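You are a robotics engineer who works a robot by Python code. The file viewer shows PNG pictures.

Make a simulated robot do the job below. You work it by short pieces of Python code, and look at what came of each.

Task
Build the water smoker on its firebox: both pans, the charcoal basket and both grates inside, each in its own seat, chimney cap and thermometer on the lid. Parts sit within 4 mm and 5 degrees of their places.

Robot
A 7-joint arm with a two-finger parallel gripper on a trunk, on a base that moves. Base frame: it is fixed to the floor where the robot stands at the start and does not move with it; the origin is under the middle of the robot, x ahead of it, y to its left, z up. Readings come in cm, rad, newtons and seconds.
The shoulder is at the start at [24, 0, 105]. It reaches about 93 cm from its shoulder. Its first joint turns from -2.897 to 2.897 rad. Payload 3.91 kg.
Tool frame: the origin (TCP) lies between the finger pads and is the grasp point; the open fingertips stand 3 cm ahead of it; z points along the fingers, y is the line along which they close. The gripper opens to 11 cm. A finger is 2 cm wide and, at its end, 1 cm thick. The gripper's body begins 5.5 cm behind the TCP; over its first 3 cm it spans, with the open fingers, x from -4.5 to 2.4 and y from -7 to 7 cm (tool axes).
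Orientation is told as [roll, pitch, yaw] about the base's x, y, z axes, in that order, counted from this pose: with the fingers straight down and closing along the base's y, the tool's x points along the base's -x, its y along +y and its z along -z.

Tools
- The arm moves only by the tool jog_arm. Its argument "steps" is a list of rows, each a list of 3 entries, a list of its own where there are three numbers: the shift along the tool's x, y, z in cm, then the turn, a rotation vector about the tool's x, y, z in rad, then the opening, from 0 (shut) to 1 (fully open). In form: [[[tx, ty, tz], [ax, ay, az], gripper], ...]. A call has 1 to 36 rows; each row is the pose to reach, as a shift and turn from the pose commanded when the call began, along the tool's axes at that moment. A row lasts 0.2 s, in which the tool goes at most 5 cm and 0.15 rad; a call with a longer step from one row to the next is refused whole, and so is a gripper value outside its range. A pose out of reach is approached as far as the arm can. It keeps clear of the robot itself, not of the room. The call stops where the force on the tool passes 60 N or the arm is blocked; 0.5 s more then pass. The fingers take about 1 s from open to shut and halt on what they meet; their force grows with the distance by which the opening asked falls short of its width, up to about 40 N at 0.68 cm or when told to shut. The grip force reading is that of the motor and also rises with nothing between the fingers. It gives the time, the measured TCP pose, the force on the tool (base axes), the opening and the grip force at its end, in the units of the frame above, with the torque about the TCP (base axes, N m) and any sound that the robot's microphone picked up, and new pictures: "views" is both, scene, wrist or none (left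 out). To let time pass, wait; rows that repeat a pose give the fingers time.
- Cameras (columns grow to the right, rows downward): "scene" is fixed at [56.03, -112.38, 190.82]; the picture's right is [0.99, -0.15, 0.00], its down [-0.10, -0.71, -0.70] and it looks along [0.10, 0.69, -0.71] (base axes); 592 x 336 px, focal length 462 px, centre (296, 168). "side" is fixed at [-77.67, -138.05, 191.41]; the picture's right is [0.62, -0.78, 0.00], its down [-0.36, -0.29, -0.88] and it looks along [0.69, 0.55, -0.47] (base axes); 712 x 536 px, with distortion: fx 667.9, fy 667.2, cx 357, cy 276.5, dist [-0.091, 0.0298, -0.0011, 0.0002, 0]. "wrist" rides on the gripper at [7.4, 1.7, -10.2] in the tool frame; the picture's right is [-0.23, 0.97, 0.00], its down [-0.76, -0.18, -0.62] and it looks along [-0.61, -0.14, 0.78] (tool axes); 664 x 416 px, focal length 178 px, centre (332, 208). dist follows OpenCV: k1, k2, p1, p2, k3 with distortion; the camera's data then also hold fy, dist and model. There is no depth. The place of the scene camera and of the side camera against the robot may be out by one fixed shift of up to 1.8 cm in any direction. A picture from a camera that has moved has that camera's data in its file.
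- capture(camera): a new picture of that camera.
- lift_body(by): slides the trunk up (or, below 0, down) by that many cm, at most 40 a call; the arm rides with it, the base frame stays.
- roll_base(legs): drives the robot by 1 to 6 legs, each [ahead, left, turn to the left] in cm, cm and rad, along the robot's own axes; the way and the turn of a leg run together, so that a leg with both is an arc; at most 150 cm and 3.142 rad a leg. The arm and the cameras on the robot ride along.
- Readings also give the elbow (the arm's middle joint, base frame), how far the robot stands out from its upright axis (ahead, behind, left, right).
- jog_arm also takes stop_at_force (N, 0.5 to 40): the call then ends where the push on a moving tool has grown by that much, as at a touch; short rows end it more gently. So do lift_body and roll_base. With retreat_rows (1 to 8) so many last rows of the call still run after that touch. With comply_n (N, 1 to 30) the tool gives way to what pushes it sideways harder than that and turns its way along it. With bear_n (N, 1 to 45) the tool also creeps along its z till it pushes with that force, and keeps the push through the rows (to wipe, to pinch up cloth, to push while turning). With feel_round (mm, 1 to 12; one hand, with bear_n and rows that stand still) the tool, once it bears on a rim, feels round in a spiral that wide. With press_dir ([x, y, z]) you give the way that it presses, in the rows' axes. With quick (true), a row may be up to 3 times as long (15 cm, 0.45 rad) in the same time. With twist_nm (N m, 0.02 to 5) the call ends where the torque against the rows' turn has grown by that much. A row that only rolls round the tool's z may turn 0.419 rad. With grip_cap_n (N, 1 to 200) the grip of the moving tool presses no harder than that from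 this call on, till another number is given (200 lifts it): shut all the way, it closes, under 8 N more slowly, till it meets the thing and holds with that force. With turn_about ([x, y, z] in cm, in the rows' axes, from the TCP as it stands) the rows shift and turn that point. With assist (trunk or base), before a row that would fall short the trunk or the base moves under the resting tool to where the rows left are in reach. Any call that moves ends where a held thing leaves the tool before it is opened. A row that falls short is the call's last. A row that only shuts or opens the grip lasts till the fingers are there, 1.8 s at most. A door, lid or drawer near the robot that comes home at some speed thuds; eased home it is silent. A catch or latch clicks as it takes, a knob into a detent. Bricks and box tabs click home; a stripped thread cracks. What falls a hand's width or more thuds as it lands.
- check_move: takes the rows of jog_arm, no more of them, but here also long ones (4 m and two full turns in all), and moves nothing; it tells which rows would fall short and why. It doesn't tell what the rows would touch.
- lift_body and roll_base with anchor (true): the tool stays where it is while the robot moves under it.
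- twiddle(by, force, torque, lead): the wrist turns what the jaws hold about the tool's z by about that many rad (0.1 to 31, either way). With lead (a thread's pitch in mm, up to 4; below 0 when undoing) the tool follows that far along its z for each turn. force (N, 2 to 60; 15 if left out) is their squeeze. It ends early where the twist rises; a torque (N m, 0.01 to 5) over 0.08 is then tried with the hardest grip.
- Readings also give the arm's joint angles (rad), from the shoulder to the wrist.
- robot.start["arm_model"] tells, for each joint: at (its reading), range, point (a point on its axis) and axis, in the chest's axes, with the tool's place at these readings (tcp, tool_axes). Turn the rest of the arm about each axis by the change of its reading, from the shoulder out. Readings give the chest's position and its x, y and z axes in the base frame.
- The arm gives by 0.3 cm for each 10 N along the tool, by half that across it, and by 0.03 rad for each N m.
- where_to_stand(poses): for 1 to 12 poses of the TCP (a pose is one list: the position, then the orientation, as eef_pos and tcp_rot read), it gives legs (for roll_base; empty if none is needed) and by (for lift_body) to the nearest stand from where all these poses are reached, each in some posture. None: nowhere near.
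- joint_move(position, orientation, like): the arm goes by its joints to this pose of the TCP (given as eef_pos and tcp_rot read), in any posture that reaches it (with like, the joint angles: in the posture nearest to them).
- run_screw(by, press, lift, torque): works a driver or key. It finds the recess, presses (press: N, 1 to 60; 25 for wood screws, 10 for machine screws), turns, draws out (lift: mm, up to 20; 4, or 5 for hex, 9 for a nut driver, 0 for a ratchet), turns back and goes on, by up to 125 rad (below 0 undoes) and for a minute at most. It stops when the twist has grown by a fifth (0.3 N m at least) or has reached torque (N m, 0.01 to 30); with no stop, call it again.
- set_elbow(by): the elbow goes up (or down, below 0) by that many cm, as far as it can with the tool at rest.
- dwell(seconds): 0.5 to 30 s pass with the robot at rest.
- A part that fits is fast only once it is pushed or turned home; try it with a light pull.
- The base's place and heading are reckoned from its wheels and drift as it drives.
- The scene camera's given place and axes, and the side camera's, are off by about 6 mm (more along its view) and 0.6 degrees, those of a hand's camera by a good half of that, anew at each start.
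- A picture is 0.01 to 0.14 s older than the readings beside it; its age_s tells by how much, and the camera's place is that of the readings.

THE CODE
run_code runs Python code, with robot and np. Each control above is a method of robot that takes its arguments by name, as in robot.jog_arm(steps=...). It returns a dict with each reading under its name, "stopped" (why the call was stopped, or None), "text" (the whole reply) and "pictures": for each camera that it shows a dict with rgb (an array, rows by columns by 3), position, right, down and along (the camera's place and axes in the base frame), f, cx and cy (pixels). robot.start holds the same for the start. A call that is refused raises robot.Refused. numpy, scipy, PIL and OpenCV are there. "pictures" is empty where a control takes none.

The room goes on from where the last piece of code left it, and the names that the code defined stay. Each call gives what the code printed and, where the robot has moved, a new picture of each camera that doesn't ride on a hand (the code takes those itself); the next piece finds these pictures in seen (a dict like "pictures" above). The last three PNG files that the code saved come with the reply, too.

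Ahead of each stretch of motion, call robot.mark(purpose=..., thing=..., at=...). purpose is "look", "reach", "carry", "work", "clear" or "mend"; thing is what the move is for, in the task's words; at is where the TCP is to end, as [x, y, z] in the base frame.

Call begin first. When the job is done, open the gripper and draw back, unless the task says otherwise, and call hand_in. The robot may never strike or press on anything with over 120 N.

Request:
begin()

```text
The code runs in /workdir/runs/start0.
t: 0.0
eef_pos: [59.17, 22.32, 103.13]
tcp_rot: [0.001, 0.0, 0.0]
ft_force: [0.6, 0.4, 1.0]
wrist_torque: [0.04, 0.0, -0.01]
finger_gap: 11.02
gripper_force: 0.0
joint angles: [-1.559, 1.714, 1.161, 1.972, -1.876, -1.883, -0.492]
elbow: [27.8, 35.59, 111.54]
trunk travel left (down, up): [-56.5, 11.7]
robot x, y, heading: [0.36, -0.49, 0.0]
stands out: [64.1, 34.0, 42.2, 34.0]
chest position: [14.1, -0.08, 105.05]
chest axes: [[1.0, 0.0, 0.0], [0.0, 1.0, 0.0], [0.0, 0.0, 1.0]]
at 0 s; pictures: scene, side
```

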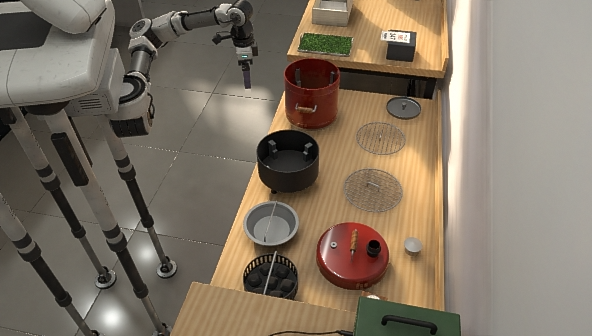

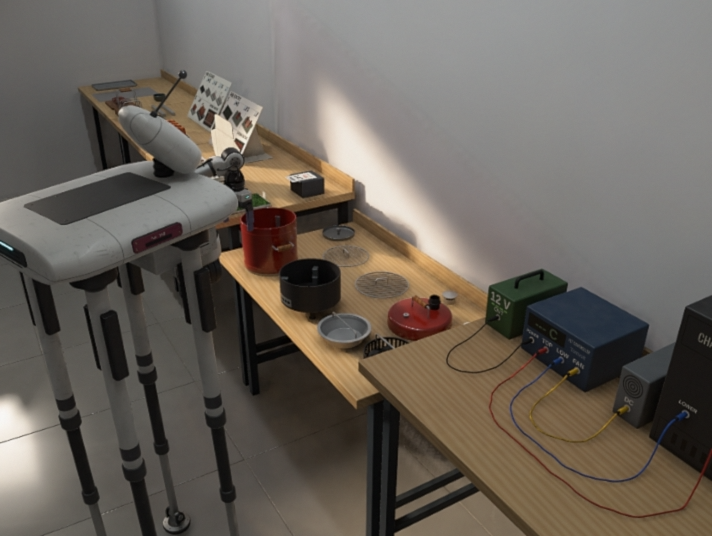

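```python
from PIL import Image
import cv2, json
print(robot.start.keys())
for k,v in robot.start.items():
    if k not in('pictures','text'): print(k,v)
def save(p,name,box=None,s=1):
    im=Image.fromarray(p['rgb'])
    if box: im=im.crop(box)
    im=im.resize((int(im.width*s),int(im.height*s)),Image.LANCZOS); im.save(name)
P=robot.start['pictures']
for k,p in P.items(): print(k,{a:b for a,b in p.items() if a!='rgb'})
save(P['scene'],'a.png',(220,40,460,320),4.5)
save(P['side'],'b.png',(210,180,480,380),4.5)
w=robot.capture(camera='wrist')
print(w['text']); print({a:b for a,b in w['pictures']['wrist'].items() if a!='rgb'})
save(w['pictures']['wrist'],'c.png',None,2)
```

```text
dict_keys(['stopped', 'text', 't', 'eef_pos', 'tcp_rot', 'ft_force', 'wrist_torque', 'finger_gap', 'gripper_force', 'joint angles', 'elbow', 'trunk travel left (down, up)', 'robot x, y, heading', 'stands out', 'chest position', 'chest axes', 'pictures', 'arm_model'])
stopped None
t 0.0
eef_pos [59.17, 22.32, 103.13]
tcp_rot [0.001, 0.0, 0.0]
ft_force [0.6, 0.4, 1.0]
wrist_torque [0.04, 0.0, -0.01]
finger_gap 11.02
gripper_force 0.0
joint angles [-1.559, 1.714, 1.161, 1.972, -1.876, -1.883, -0.492]
elbow [27.8, 35.59, 111.54]
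trunk travel left (down, up) [-56.5, 11.7]
robot x, y, heading [0.36, -0.49, 0.0]
stands out [64.1, 34.0, 42.2, 34.0]
chest position [14.1, -0.08, 105.05]
chest axes [[1.0, 0.0, 0.0], [0.0, 1.0, 0.0], [0.0, 0.0, 1.0]]
arm_model {'at': [-1.55788, 1.71479, 1.16082, 1.97152, -1.87605, -1.88304, -0.49253], 'range': [[-2.86234, 2.86234], [-1.15192, 2.16421], [-2.56563, 2.56563], [0.03491, 2.56563], [-2.86234, 2.86234], [-2.00713, 2.00713], [-3.00197, 3.00197]], 'point': [[10.0, 0.0, 10.0], [10.0, 0.0, 0.0], [10.14, 10.69, 1.55], [13.69, 35.38, 6.55], [24.66, 33.32, 11.1], [45.19, 22.32, 18.63], [45.19, 22.31, 11.63]], 'axis': [[0.0, 0.0, -1.0], [0.9999, -0.0129, 0.0], [0.0128, 0.9896, 0.1434], [0.4003, 0.1264, -0.9076], [0.8387, -0.4496, 0.3073], [-0.4725, -0.8814, 0.0], [0.0001, -0.0001, -1.0]], 'slides': [False, False, False, False, False, False, False], 'tcp': [45.19, 22.31, -1.87], 'tool_axes': [[-1.0, -0.0005, -0.0001], [-0.0005, 1.0, -0.0001], [0.0001, -0.0001, -1.0]]}
scene {'position': array([  56.03, -112.38,  190.82]), 'right': array([ 0.9892, -0.1462,  0.    ]), 'down': array([-0.1044, -0.7059, -0.7006]), 'along': array([ 0.1024,  0.693 , -0.7136]), 'f': 461.6, 'cx': 296.0, 'cy': 168.0, 'age_s': 0.068}
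wrist {'position': array([ 51.86,  23.97, 113.31]), 'right': array([0.2267, 0.974 , 0.0016]), 'down': array([ 0.7614, -0.1782,  0.6233]), 'along': array([ 0.6073, -0.14  , -0.782 ]), 'f': 178.1, 'cx': 332.0, 'cy': 208.0, 'age_s': 0.045}
side {'position': array([ -77.67, -138.05,  191.41]), 'right': array([ 0.6237, -0.7817,  0.    ]), 'down': array([-0.3646, -0.2909, -0.8846]), 'along': array([ 0.6915,  0.5517, -0.4664]), 'f': 667.9, 'cx': 357.0, 'cy': 276.5, 'fy': 667.2, 'dist': array([-0.091 ,  0.0298, -0.0011,  0.0002,  0.    ]), 'model': 'radial', 'age_s': 0.086}
taken
{'position': array([ 51.86,  23.97, 113.31]), 'right': array([0.2267, 0.974 , 0.0016]), 'down': array([ 0.7614, -0.1782,  0.6233]), 'along': array([ 0.6073, -0.14  , -0.782 ]), 'f': 178.1, 'cx': 332.0, 'cy': 208.0, 'age_s': 0.045}
at 0 s; pictures: a.png, b.png, c.png
```

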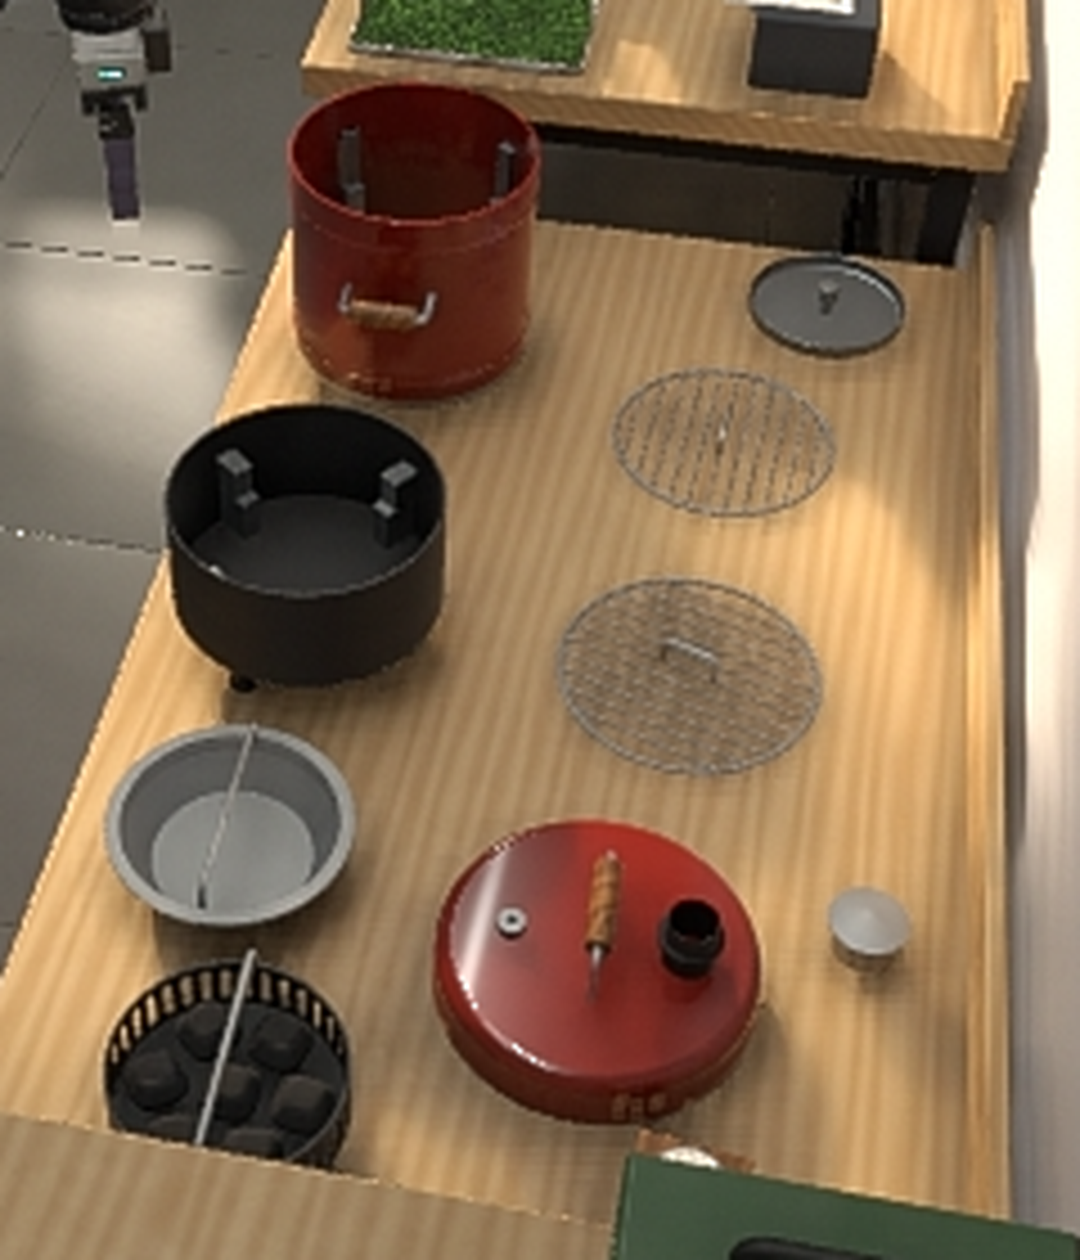

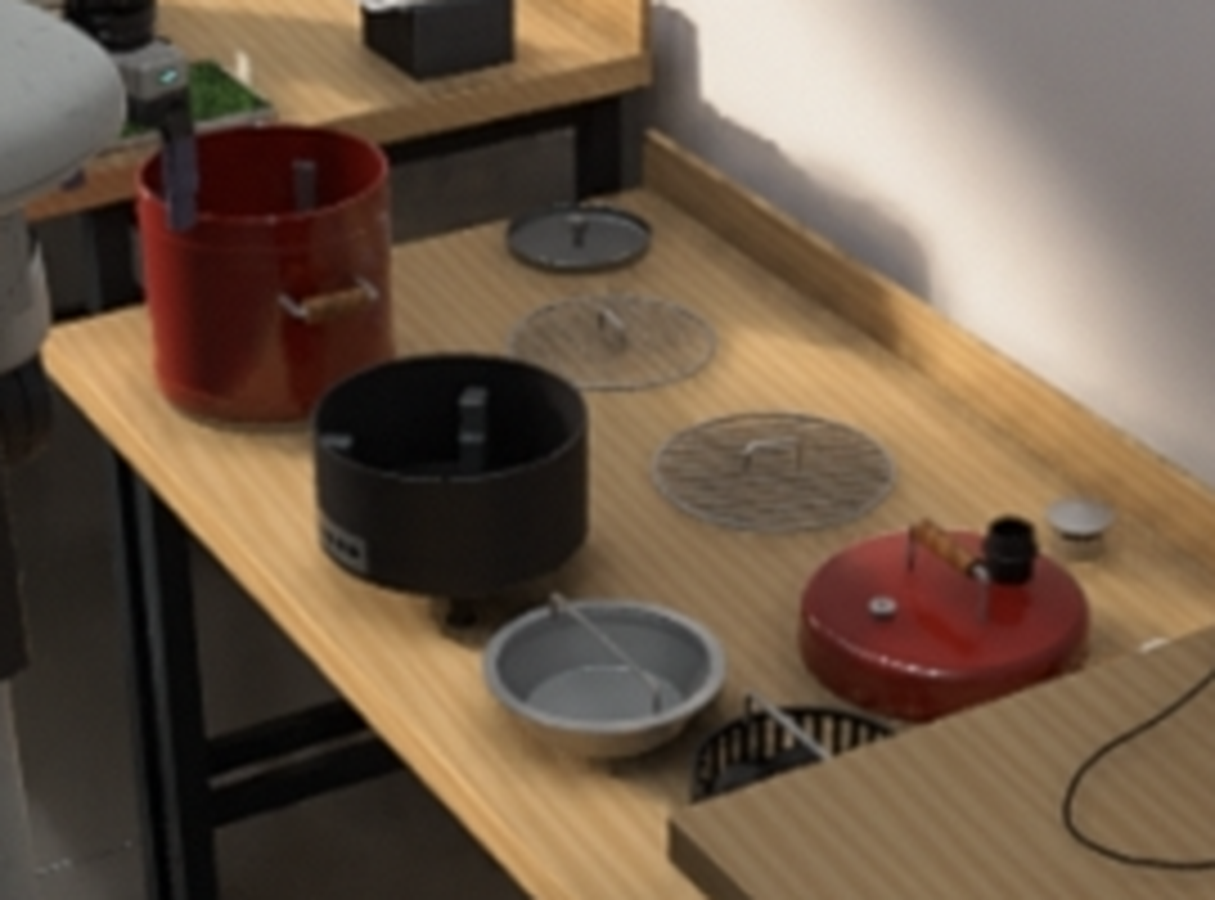

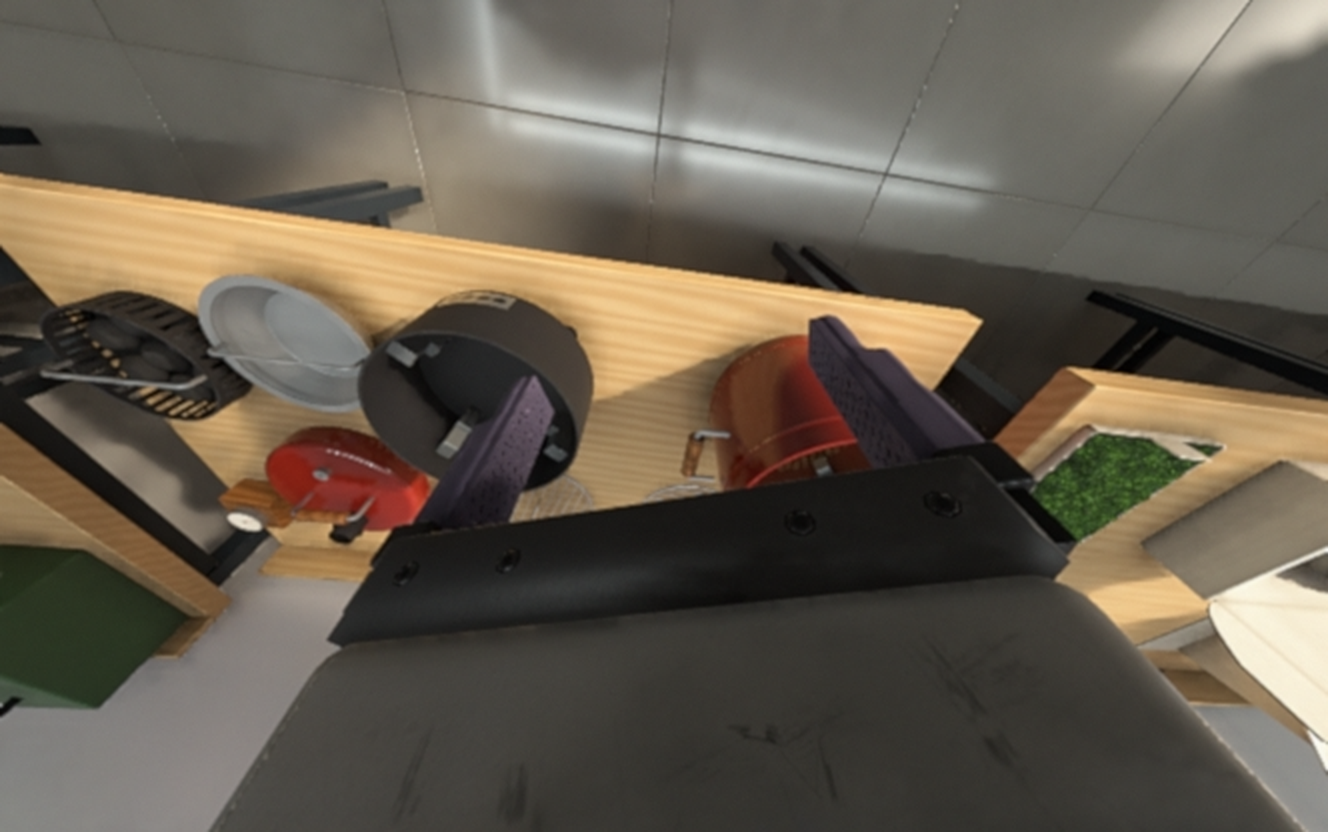

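```python
from scipy.spatial.transform import Rotation as Rot
from scipy.optimize import least_squares
from PIL import ImageDraw
def cap(cam,n=1):
    ims=[];p=None
    for i in range(n):
        p=robot.capture(camera=cam)['pictures'][cam]; ims.append(p['rgb'].astype(float))
    p=dict(p); p['rgb']=np.clip(np.mean(ims,0)+.5,0,255).astype(np.uint8); return p
def Kd(p):
    K=np.array([[p['f'],0,p['cx']],[0,p.get('fy',p['f']),p['cy']],[0,0,1.]])
    return K,np.array(p.get('dist',np.zeros(5)),float)
def RC(p): return np.array([p['right'],p['down'],p['along']],float)
def proj(p,X):
    X=np.atleast_2d(np.array(X,float)); c=(X-p['position'])@RC(p).T
    K,d=Kd(p)
    x=c[:,0]/c[:,2]; y=c[:,1]/c[:,2]; r2=x*x+y*y
    f=1+d[0]*r2+d[1]*r2**2+d[4]*r2**3
    xd=x*f+2*d[2]*x*y+d[3]*(r2+2*x*x); yd=y*f+d[2]*(r2+2*y*y)+2*d[3]*x*y
    return np.c_[K[0,0]*xd+K[0,2],K[1,1]*yd+K[1,2]]
def ray(p,uv):
    K,d=Kd(p); q=cv2.undistortPoints(np.array(uv,float).reshape(-1,1,2),K,d).reshape(-1,2)
    v=np.c_[q,np.ones(len(q))]@RC(p); return v/np.linalg.norm(v,axis=1)[:,None]
def onz(p,uv,z):
    v=ray(p,uv); t=(z-p['position'][2])/v[:,2]; return p['position']+v*t[:,None]
def tri(*obs):
    A=np.zeros((3,3));b=np.zeros(3)
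    for p,uv in obs:
        v=ray(p,uv)[0];M=np.eye(3)-np.outer(v,v);A+=M;b+=M@p['position']
    X=np.linalg.solve(A,b); return X,[np.round(proj(p,X)[0]-uv,1) for p,uv in obs]
def zoom(p,name,box,s,gamma=1,curves=(),grid=10):
    # continuous pixel coords: pixel i covers [i,i+1]
    a=(255*(p['rgb']/255.)**gamma).astype(np.uint8)
    im=Image.fromarray(a).crop(box); im=im.resize((int(im.width*s),int(im.height*s)),Image.BICUBIC)
    d=ImageDraw.Draw(im)
    if grid:
        for u in range((box[0]//grid+1)*grid,box[2],grid):
            d.line([((u-box[0])*s,0),((u-box[0])*s,8)],fill=(0,255,255)); d.text(((u-box[0])*s+2,8),str(u),fill=(0,255,255))
        for v in range((box[1]//grid+1)*grid,box[3],grid):
            d.line([(0,(v-box[1])*s),(8,(v-box[1])*s)],fill=(0,255,255)); d.text((10,(v-box[1])*s-5),str(v),fill=(0,255,255))
    cols=[(0,255,0),(255,255,0),(0,200,255),(255,0,255),(255,128,0)]
    for i,c in enumerate(curves):
        for u,v in proj(p,c):
            x=(u-box[0])*s;y=(v-box[1])*s; d.ellipse([x-1,y-1,x+1,y+1],fill=cols[i%5])
    im.save(name); return im
def circ(x,y,z,r,n=72):
    t=np.linspace(0,2*np.pi,n,endpoint=False); return np.c_[x+r*np.cos(t),y+r*np.sin(t),np.full(n,z)]
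S0=cap('scene',8);D0=cap('side',8);W0=cap('wrist',8)
zoom(S0,'a.png',(245,50,355,200),8,.7)
zoom(D0,'b.png',(230,200,380,355),8,.7)
zoom(W0,'c.png',(10,125,310,290),5,.7)
```

```text
at 0 s; pictures: a.png, b.png, c.png
```

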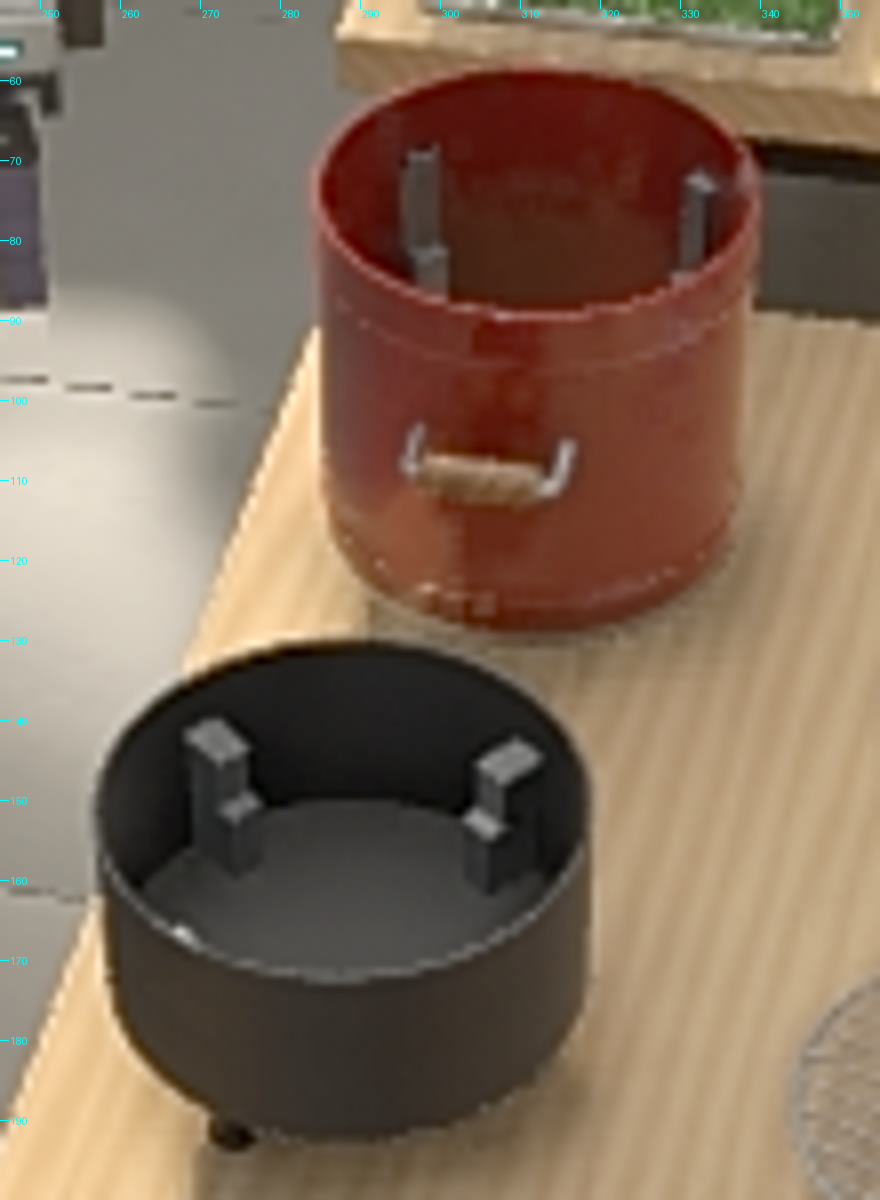

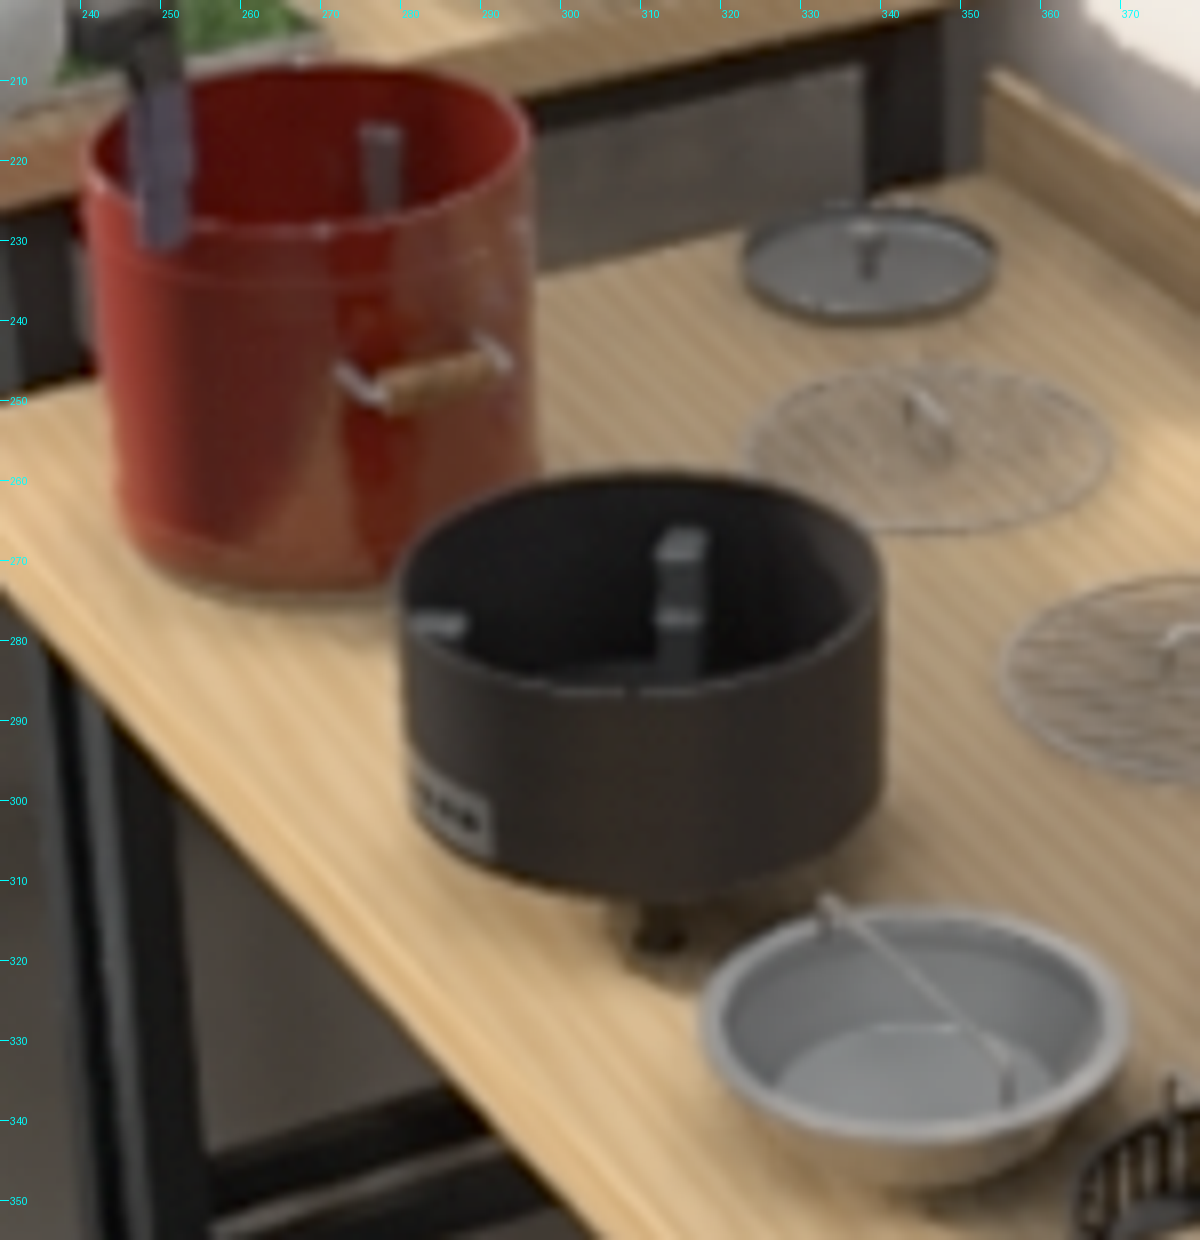

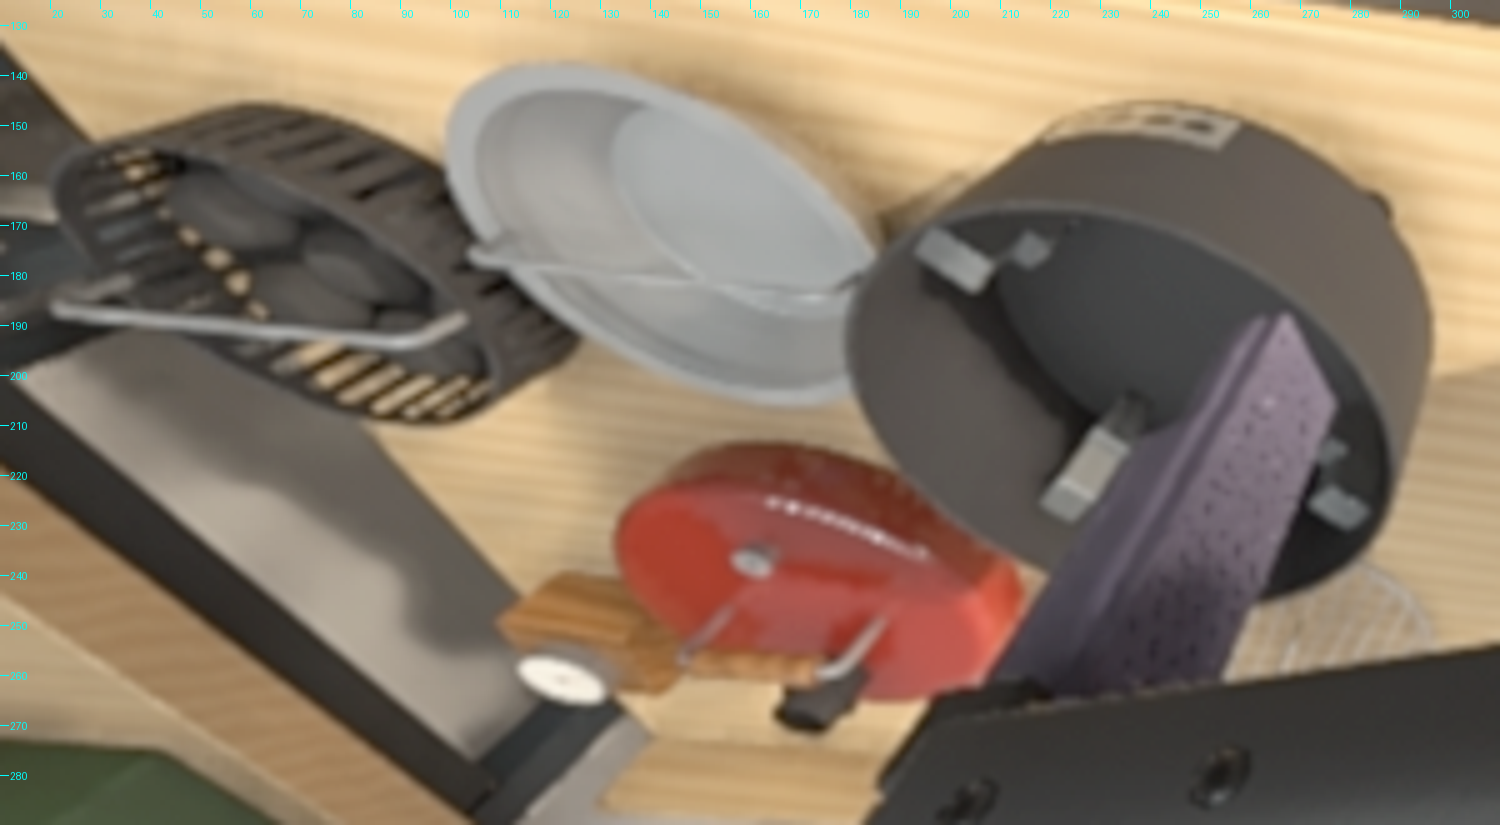

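```python
zoom(S0,'a.png',(335,85,435,220),9,.8)
zoom(S0,'b.png',(235,195,435,305),7,.8)
zoom(D0,'c.png',(315,215,475,365),8,.8)
```

```text
at 0 s; pictures: a.png, b.png, c.png
```

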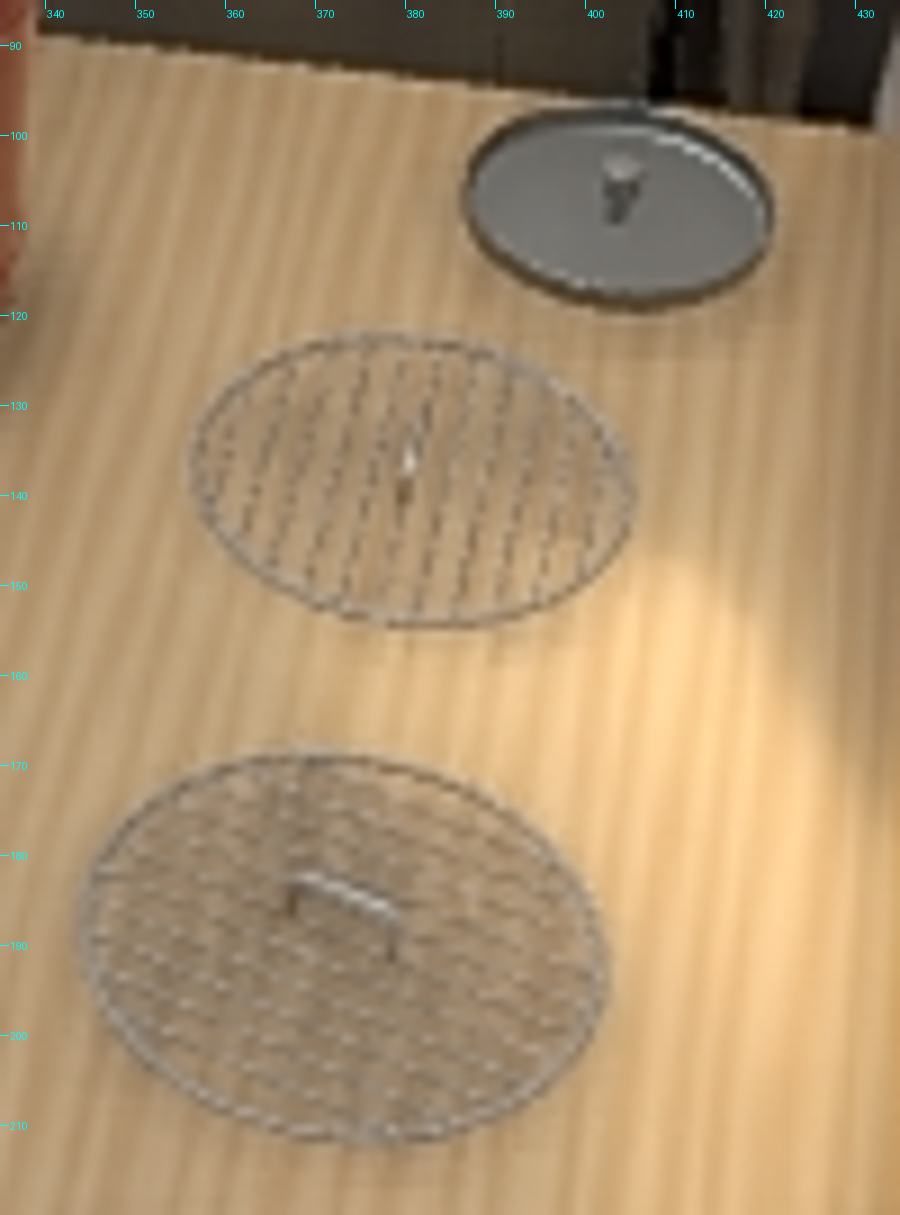

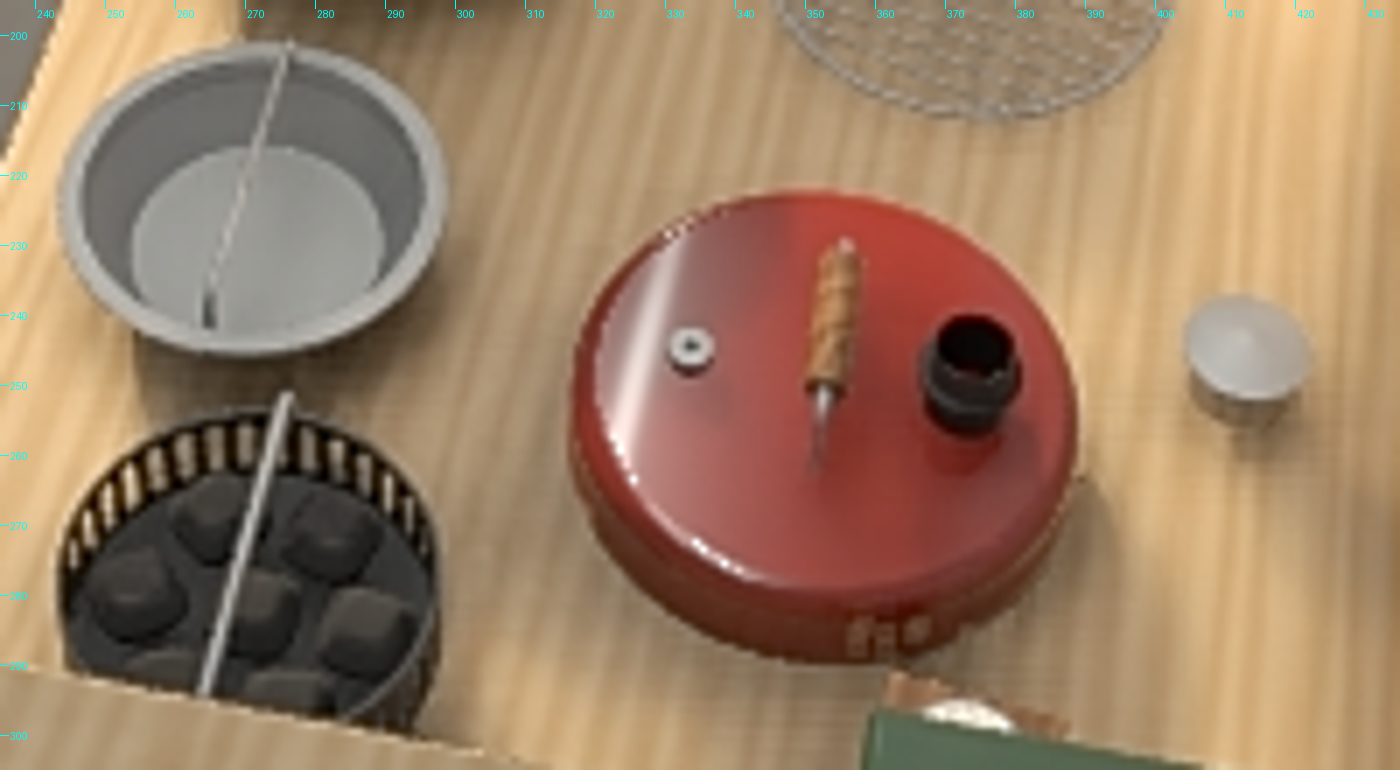

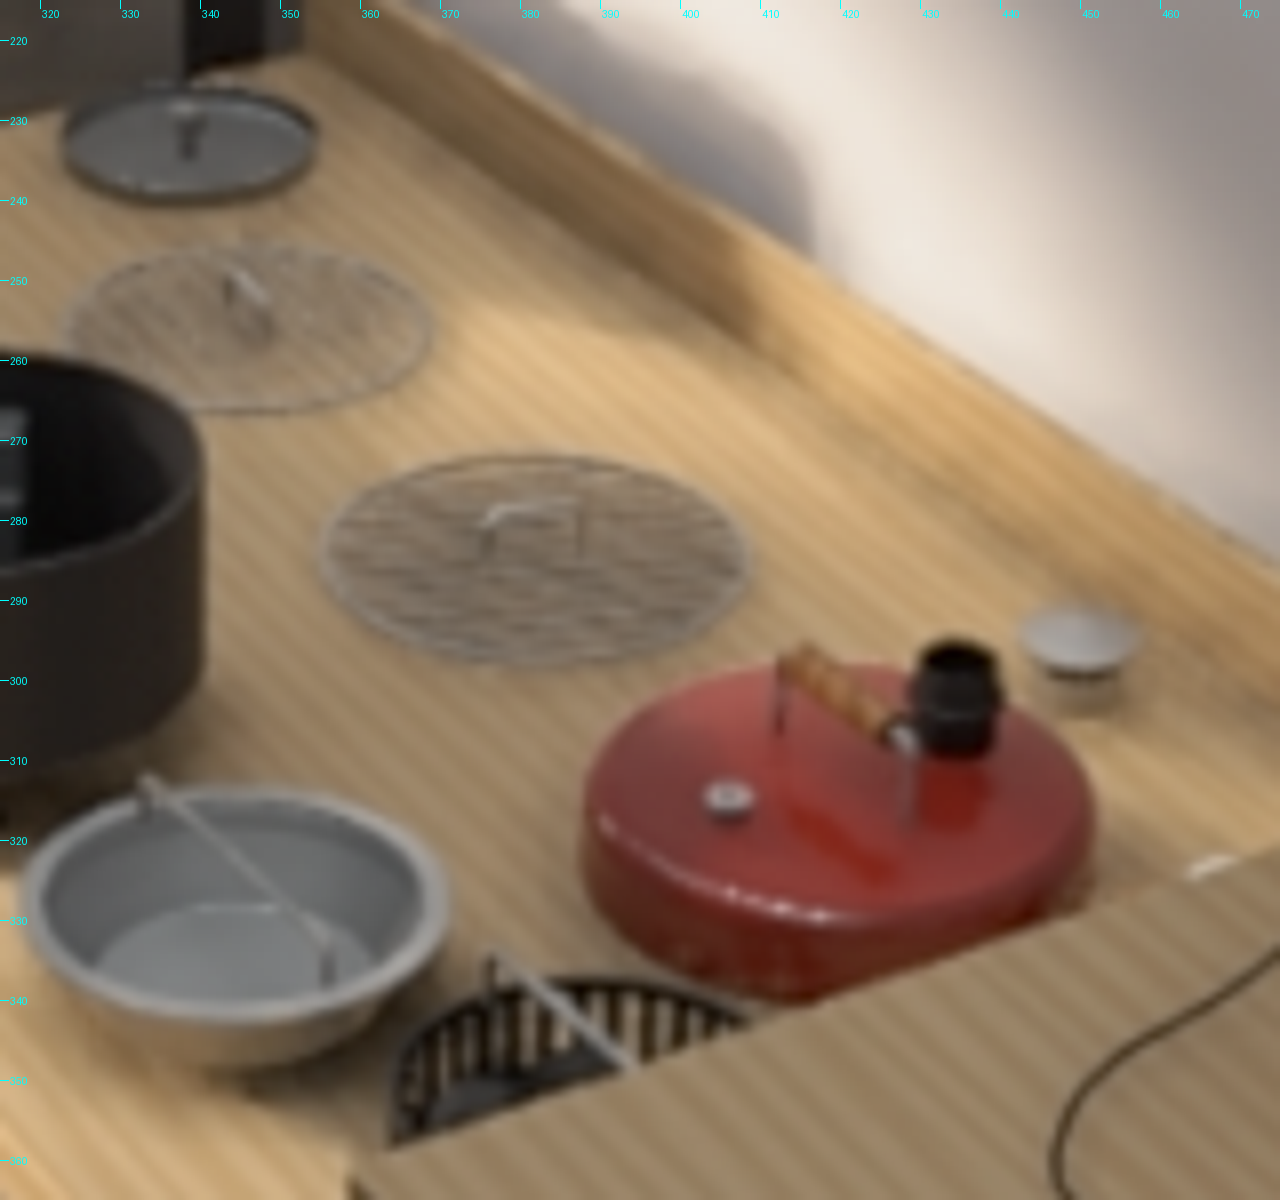

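```python
def Z(box,s,pts): return np.array(pts,float)/s+np.array(box[:2])
sA=lambda *p:Z((245,50),8,p); dA=lambda *p:Z((230,200),8,p); wA=lambda *p:Z((10,125),5,p)
sB=lambda *p:Z((335,85),9,p); sC=lambda *p:Z((235,195),7,p); dB=lambda *p:Z((315,215),8,p)
def cres(p,uv,c):
    pr=proj(p,circ(*c,n=720)); uv=np.asarray(uv)
    d=np.linalg.norm(uv[:,None]-pr[None],axis=2); i=d.argmin(1)
    t=pr[(i+1)%720]-pr[i-1]; t/=np.linalg.norm(t,axis=1)[:,None]; e=uv-pr[i]
    return e[:,0]*t[:,1]-e[:,1]*t[:,0]
def fitc(obs,c0,fix={}):
    free=[i for i in range(4) if i not in fix]
    def full(x):
        c=np.array(c0,float); c[free]=x
        for k,v in fix.items(): c[k]=v
        return c
    r=least_squares(lambda x:np.concatenate([cres(p,uv,full(x)) for p,uv in obs]),np.array(c0,float)[free],loss='soft_l1',f_scale=.5)
    return np.round(full(r.x),2),round(float(np.sqrt(np.mean(r.fun**2))),2)
CO={
'fire':[(S0,sA((98,810),(150,705),(240,655),(350,640),(470,668),(560,735),(592,820),(545,905),(450,958),(330,975),(200,945),(125,888))),
        (D0,dA((399,585),(450,518),(540,482),(650,470),(770,485),(850,525),(883,580),(840,640),(740,682),(620,692),(500,672),(425,632))),
        (W0,wA((848,340),(880,255),(950,213),(1040,203),(1150,225),(1260,285),(1350,385),(1388,490),(1365,560),(1290,598),(1020,550),(920,480),(865,405)))],
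'barrel':[(S0,sA((315,190),(370,112),(450,78),(540,68),(650,86),(730,135),(760,205),(720,268),(630,307),(530,316),(420,295),(345,250))),
          (D0,dA((87,160),(120,110),(220,72),(320,63),(430,72),(505,100),(530,140),(490,187),(400,218),(300,231),(200,226),(110,195)))],
'wpan':[(S0,sC((58,210),(100,115),(180,60),(270,41),(370,70),(430,130),(447,195),(410,280),(330,338),(240,356),(140,330),(80,275))),
        (D0,dA((701,1020),(745,955),(820,918),(920,905),(1030,925),(1105,970),(1130,1025),(1090,1090),(1000,1133),(900,1143),(790,1118),(722,1070))),
        (W0,wA((446,160),(475,90),(560,60),(660,85),(760,140),(850,235),(790,405),(690,385),(590,330),(500,255)))],
'ash':[(S0,sB((466,195),(510,130),(610,108),(720,140),(772,215),(730,278),(635,298),(520,268))),
       (D0,dB((63,145),(110,102),(190,88),(280,103),(316,142),(270,183),(185,197),(100,183)))],
'g1':[(S0,sB((193,465),(250,378),(390,338),(550,378),(634,490),(570,590),(430,625),(265,578))),
      (D0,dB((65,328),(130,265),(255,243),(380,268),(434,325),(370,388),(245,410)))],
'g2':[(S0,sB((85,920),(150,805),(315,756),(510,815),(605,970),(540,1090),(375,1140),(175,1075))),
      (D0,dB((322,555),(395,480),(535,455),(680,483),(751,560),(680,635),(540,662),(395,635)))],
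'bask':[(S0,sC((57,590),(95,490),(170,428),(260,407),(350,435),(420,510),(440,590),(405,675))),
        (D0,dB((392,1085),(440,1018),(520,987),(600,978),(680,990),(745,1020))),
        (W0,wA((52,195),(75,155),(140,143),(250,168),(350,222),(450,305),(497,380),(470,416),(400,422),(300,395),(200,348),(90,265)))],
'cap':[(S0,sC((1183,345),(1205,308),(1245,296),(1290,315),(1310,355),(1290,392),(1250,402),(1205,385))),(D0,dB((1019,636),(1045,612),(1080,605),(1120,614),(1142,640),(1120,663),(1080,671),(1040,662)))],
}
C={}
for k,o in CO.items():
    X,_=tri(*[(p,uv.mean(0)) for p,uv in o[:2]])
    C[k]=fitc(o,[*X,9 if k!='cap' else 3])[0]
    print(k,fitc(o[:2],[*X,9 if k!='cap' else 3]),fitc(o,[*X,9 if k!='cap' else 3]))
PO={
'ashknob':[(S0,sB((622,165))[0]),(D0,dB((187,108))[0])],
'port':[(S0,sC((690,346))[0]),(D0,dB((729,796))[0]),(W0,wA((750,563))[0])],
'chim':[(S0,sC((975,346))[0]),(D0,dB((958,660))[0]),(W0,wA((805,715))[0])],
'lidh0':[(S0,sC((846,243))[0]),(D0,dB((783,655))[0]),(W0,wA((838,672))[0])],
'lidh1':[(S0,sC((823,400))[0]),(D0,dB((908,738))[0]),(W0,wA((682,660))[0])],
'wp0':[(S0,sC((289,43))[0]),(D0,dB((147,778))[0]),(W0,wA((835,295))[0])],
'wp1':[(S0,sC((209,288))[0]),(D0,dB((329,942))[0]),(W0,wA((473,257))[0])],
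'bk0':[(S0,sC((286,395))[0]),(D0,dB((494,957))[0]),(W0,wA((415,343))[0])],
'g2a':[(S0,sB((297,877))[0]),(D0,dB((489,513))[0])],
'g2b':[(S0,sB((398,917))[0]),(D0,dB((579,499))[0])],
'g1a':[(S0,sB((425,400))[0]),(D0,dB((229,270))[0])],
'g1b':[(S0,sB((408,468))[0]),(D0,dB((268,302))[0])],
'bh0':[(S0,sA((410,468))[0]),(D0,dA((375,398))[0])],
'bh1':[(S0,sA((555,487))[0]),(D0,dA((508,362))[0])],
'thermo':[(S0,sC((968,730))[0]),(W0,wA((562,680))[0])],
'fbrU':[(S0,sA((508,760))[0]),(D0,dA((682,543))[0]),(W0,wA((1338,508))[0])],
'fbrL':[(S0,sA((485,822))[0]),(D0,dA((678,617))[0]),(W0,wA((1330,450))[0])],
'bbrU':[(S0,sA((702,182))[0]),(D0,dA((380,131))[0])],
}
for k,o in PO.items():
    X,e=tri(*o); print(k,X.round(2),e)
```

```text
fire (array([69.48, -2.74, 87.11, 10.12]), 2.47) (array([70.26, -0.22, 85.52, 10.29]), 2.22)
barrel (array([83.07, 30.32, 93.59, 10.38]), 2.33) (array([83.07, 30.32, 93.59, 10.38]), 2.33)
wpan (array([ 61.17, -24.16,  77.67,   8.64]), 2.38) (array([ 61.63, -22.66,  76.07,   8.66]), 2.34)
ash (array([120.34,  27.61,  75.49,   7.  ]), 1.74) (array([120.34,  27.61,  75.49,   7.  ]), 1.74)
g1 (array([106.5 ,  11.51,  74.99,   9.13]), 2.38) (array([106.5 ,  11.51,  74.99,   9.13]), 2.38)
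g2 (array([ 97.23, -12.49,  74.04,   9.79]), 2.16) (array([ 97.23, -12.49,  74.04,   9.79]), 2.16)
bask (array([ 59.02, -43.74,  78.32,   7.62]), 2.31) (array([ 59.23, -42.41,  76.52,   7.7 ]), 2.03)
cap (array([102.11, -38.12,  76.76,   2.83]), 1.65) (array([102.11, -38.12,  76.76,   2.83]), 1.65)
ashknob [121.08  29.9   76.48] [array([-0.5, -2.3]), array([1.4, 1.8])]
port [ 78.82 -34.37  77.8 ] [array([-0.1, -3.2]), array([1.5, 2.5]), array([-0.9,  0.3])]
chim [ 89.78 -38.16  80.64] [array([-0.4, -2.9]), array([1.2, 2.6]), array([-0.6,  0.9])]
lidh0 [ 85.85 -32.16  80.69] [array([-0.1, -3.1]), array([1.6, 2.1]), array([-0.7, -0.1])]
lidh1 [ 82.84 -40.16  80.95] [array([-0.4, -2.5]), array([1.2, 2.2]), array([-0.5,  0.8])]
wp0 [ 64.19 -15.41  78.23] [array([ 0.7, -3.4]), array([1. , 3.1]), array([-1.9, -0.1])]
wp1 [ 59.   -29.07  78.52] [array([ 0.3, -2.8]), array([1. , 2.7]), array([-1.6,  0.5])]
bk0 [ 61.66 -35.23  79.03] [array([ 0.4, -3.1]), array([1.4, 2.5]), array([-1.8, -0.2])]
g2a [95.73 -9.62 75.78] [array([-0.9, -3. ]), array([2., 2.])]
g2b [ 98.8  -12.49  76.18] [array([-0.9, -3. ]), array([2.1, 2. ])]
g1a [108.14  16.26  75.82] [array([-0.6, -2.4]), array([1.6, 1.8])]
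g1b [106.17  12.06  76.  ] [array([-0.7, -2.7]), array([1.7, 2. ])]
bh0 [75.59 20.81 86.14] [array([-0.6, -2.5]), array([1.6, 2.1])]
bh1 [81.88 18.37 86.3 ] [array([-0.6, -2.7]), array([1.7, 2.2])]
thermo [ 85.31 -54.72  78.18] [array([-0.4,  0.3]), array([0.2, 0.3])]
fbrU [77.82  4.45 82.9 ] [array([ 0.4, -3.3]), array([1.1, 2.5]), array([-1.1, -0.5])]
fbrL [76.7   3.79 79.88] [array([ 0.2, -3.1]), array([1.1, 2.5]), array([-0.9, -0.3])]
bbrU [92.27 36.66 89.57] [array([-0.5, -2.7]), array([1.5, 2.3])]
at 0 s; pictures: none, as the robot has not moved
```

```python
def adj(p,dp,dr):
    q=dict(p); R=Rot.from_rotvec(dr).as_matrix()
    q['position']=np.array(p['position'])+dp
    for k in('right','down','along'): q[k]=R@np.array(p[k])
    return q
names=list(CO); pn=list(PO)
x0=np.r_[np.zeros(21),np.concatenate([C[k] for k in names]),np.concatenate([tri(*PO[k])[0] for k in pn])]
def cams(x): return {id(S0):adj(S0,x[0:3]+x[18:21],x[3:6]),id(D0):adj(D0,x[6:9]+x[18:21],x[9:12]),id(W0):adj(W0,x[12:15],x[15:18])}
def res(x):
    cm=cams(x); r=[x[0:3]/.8,x[3:6]/.008,x[6:9]/.8,x[9:12]/.008,x[12:15]/.25,x[15:18]/.005,x[18:21]/.9]
    for i,k in enumerate(names):
        for p,uv in CO[k]: r.append(cres(cm[id(p)],uv,x[21+4*i:25+4*i])/.5)
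    o=21+4*len(names)
    for i,k in enumerate(pn):
        for p,uv in PO[k]: r.append((proj(cm[id(p)],x[o+3*i:o+3*i+3])[0]-uv)/.5)
    return np.concatenate(r)
r=least_squares(res,x0,loss='soft_l1',max_nfev=25); x=r.x
print(x[:21].round(3).reshape(-1,3),np.sqrt(np.mean(r.fun**2)))
for i,k in enumerate(names): C[k]=x[21+4*i:25+4*i]; print(k,C[k].round(2))
o=21+4*len(names);PT={}
for i,k in enumerate(pn): PT[k]=x[o+3*i:o+3*i+3]; print(k,PT[k].round(2))
cm=cams(x); S,D,W=cm[id(S0)],cm[id(D0)],cm[id(W0)]; xcal=x[:21].copy()
print('feet',onz(S,[(107,280),(166,268)],3).round(1),onz(D,[(177,522)],3).round(1))
print('table edge',onz(S,[(284,91),(257,163),(212,282)],72.5).round(1),onz(D,[(220,258),(355,402),(353,222)],72.5).round(1),onz(W,[(490,160),(0,89),(300,127)],72.5).round(1))
print('near table corner',tri((S,(191,282)),(D,(358.5,362))))
zoom(S0,'a.png',(100,0,280,140),7,.7); zoom(W0,'b.png',(160,130,560,330),3.5,.7)
```

```text
[[-0.026  0.219 -0.294]
 [ 0.007  0.001 -0.005]
 [-0.053 -0.077  0.451]
 [-0.008 -0.     0.   ]
 [ 0.008 -0.013 -0.011]
 [-0.01   0.002  0.002]
 [-0.101  0.173  0.149]] 0.7454412908810103
fire [70.11 -0.23 85.98 10.23]
barrel [84.27 33.67 92.25 10.41]
wpan [ 61.58 -22.48  76.85   8.65]
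ash [122.49  31.21  73.49   6.93]
g1 [108.09  14.98  73.03   9.29]
g2 [ 98.11 -10.38  72.88   9.88]
bask [ 59.18 -42.12  77.46   7.65]
cap [102.88 -36.63  75.82   2.74]
ashknob [122.27  31.14  75.59]
port [ 78.81 -34.45  78.19]
chim [ 89.76 -38.23  81.02]
lidh0 [ 85.83 -32.24  81.05]
lidh1 [ 82.81 -40.24  81.37]
wp0 [ 64.3  -15.42  78.5 ]
wp1 [ 59.03 -29.1   78.91]
bk0 [ 61.73 -35.25  79.44]
g2a [96.37 -8.95 75.24]
g2b [ 99.45 -11.85  75.66]
g1a [109.08  17.27  75.07]
g1b [107.06  13.01  75.29]
bh0 [76.33 21.89 85.49]
bh1 [82.64 19.42 85.66]
thermo [ 85.14 -54.18  79.35]
fbrU [77.93  4.41 83.04]
fbrL [76.77  3.72 80.04]
bbrU [93.25 38.   88.8 ]
feet [[-13.6  13.8   3. ]
 [ 13.1  16.2   3. ]] [[12.2 15.1  3. ]]
table edge [[ 75.5  51.5  72.5]
 [ 59.8   9.   72.5]
 [ 42.4 -38.1  72.5]] [[ 75.1  53.5  72.5]
 [ 38.5 -45.3  72.5]
 [137.2  35.   72.5]] [[ 77.4  56.5  72.5]
 [ 40.7 -39.8  72.5]
 [ 60.2  14.6  72.5]]
near table corner (array([ 38.69600163, -46.24828297,  86.68140786]), [array([0.1, 0.3]), array([-0.2, -0.2])])
at 0 s; pictures: a.png, b.png
```

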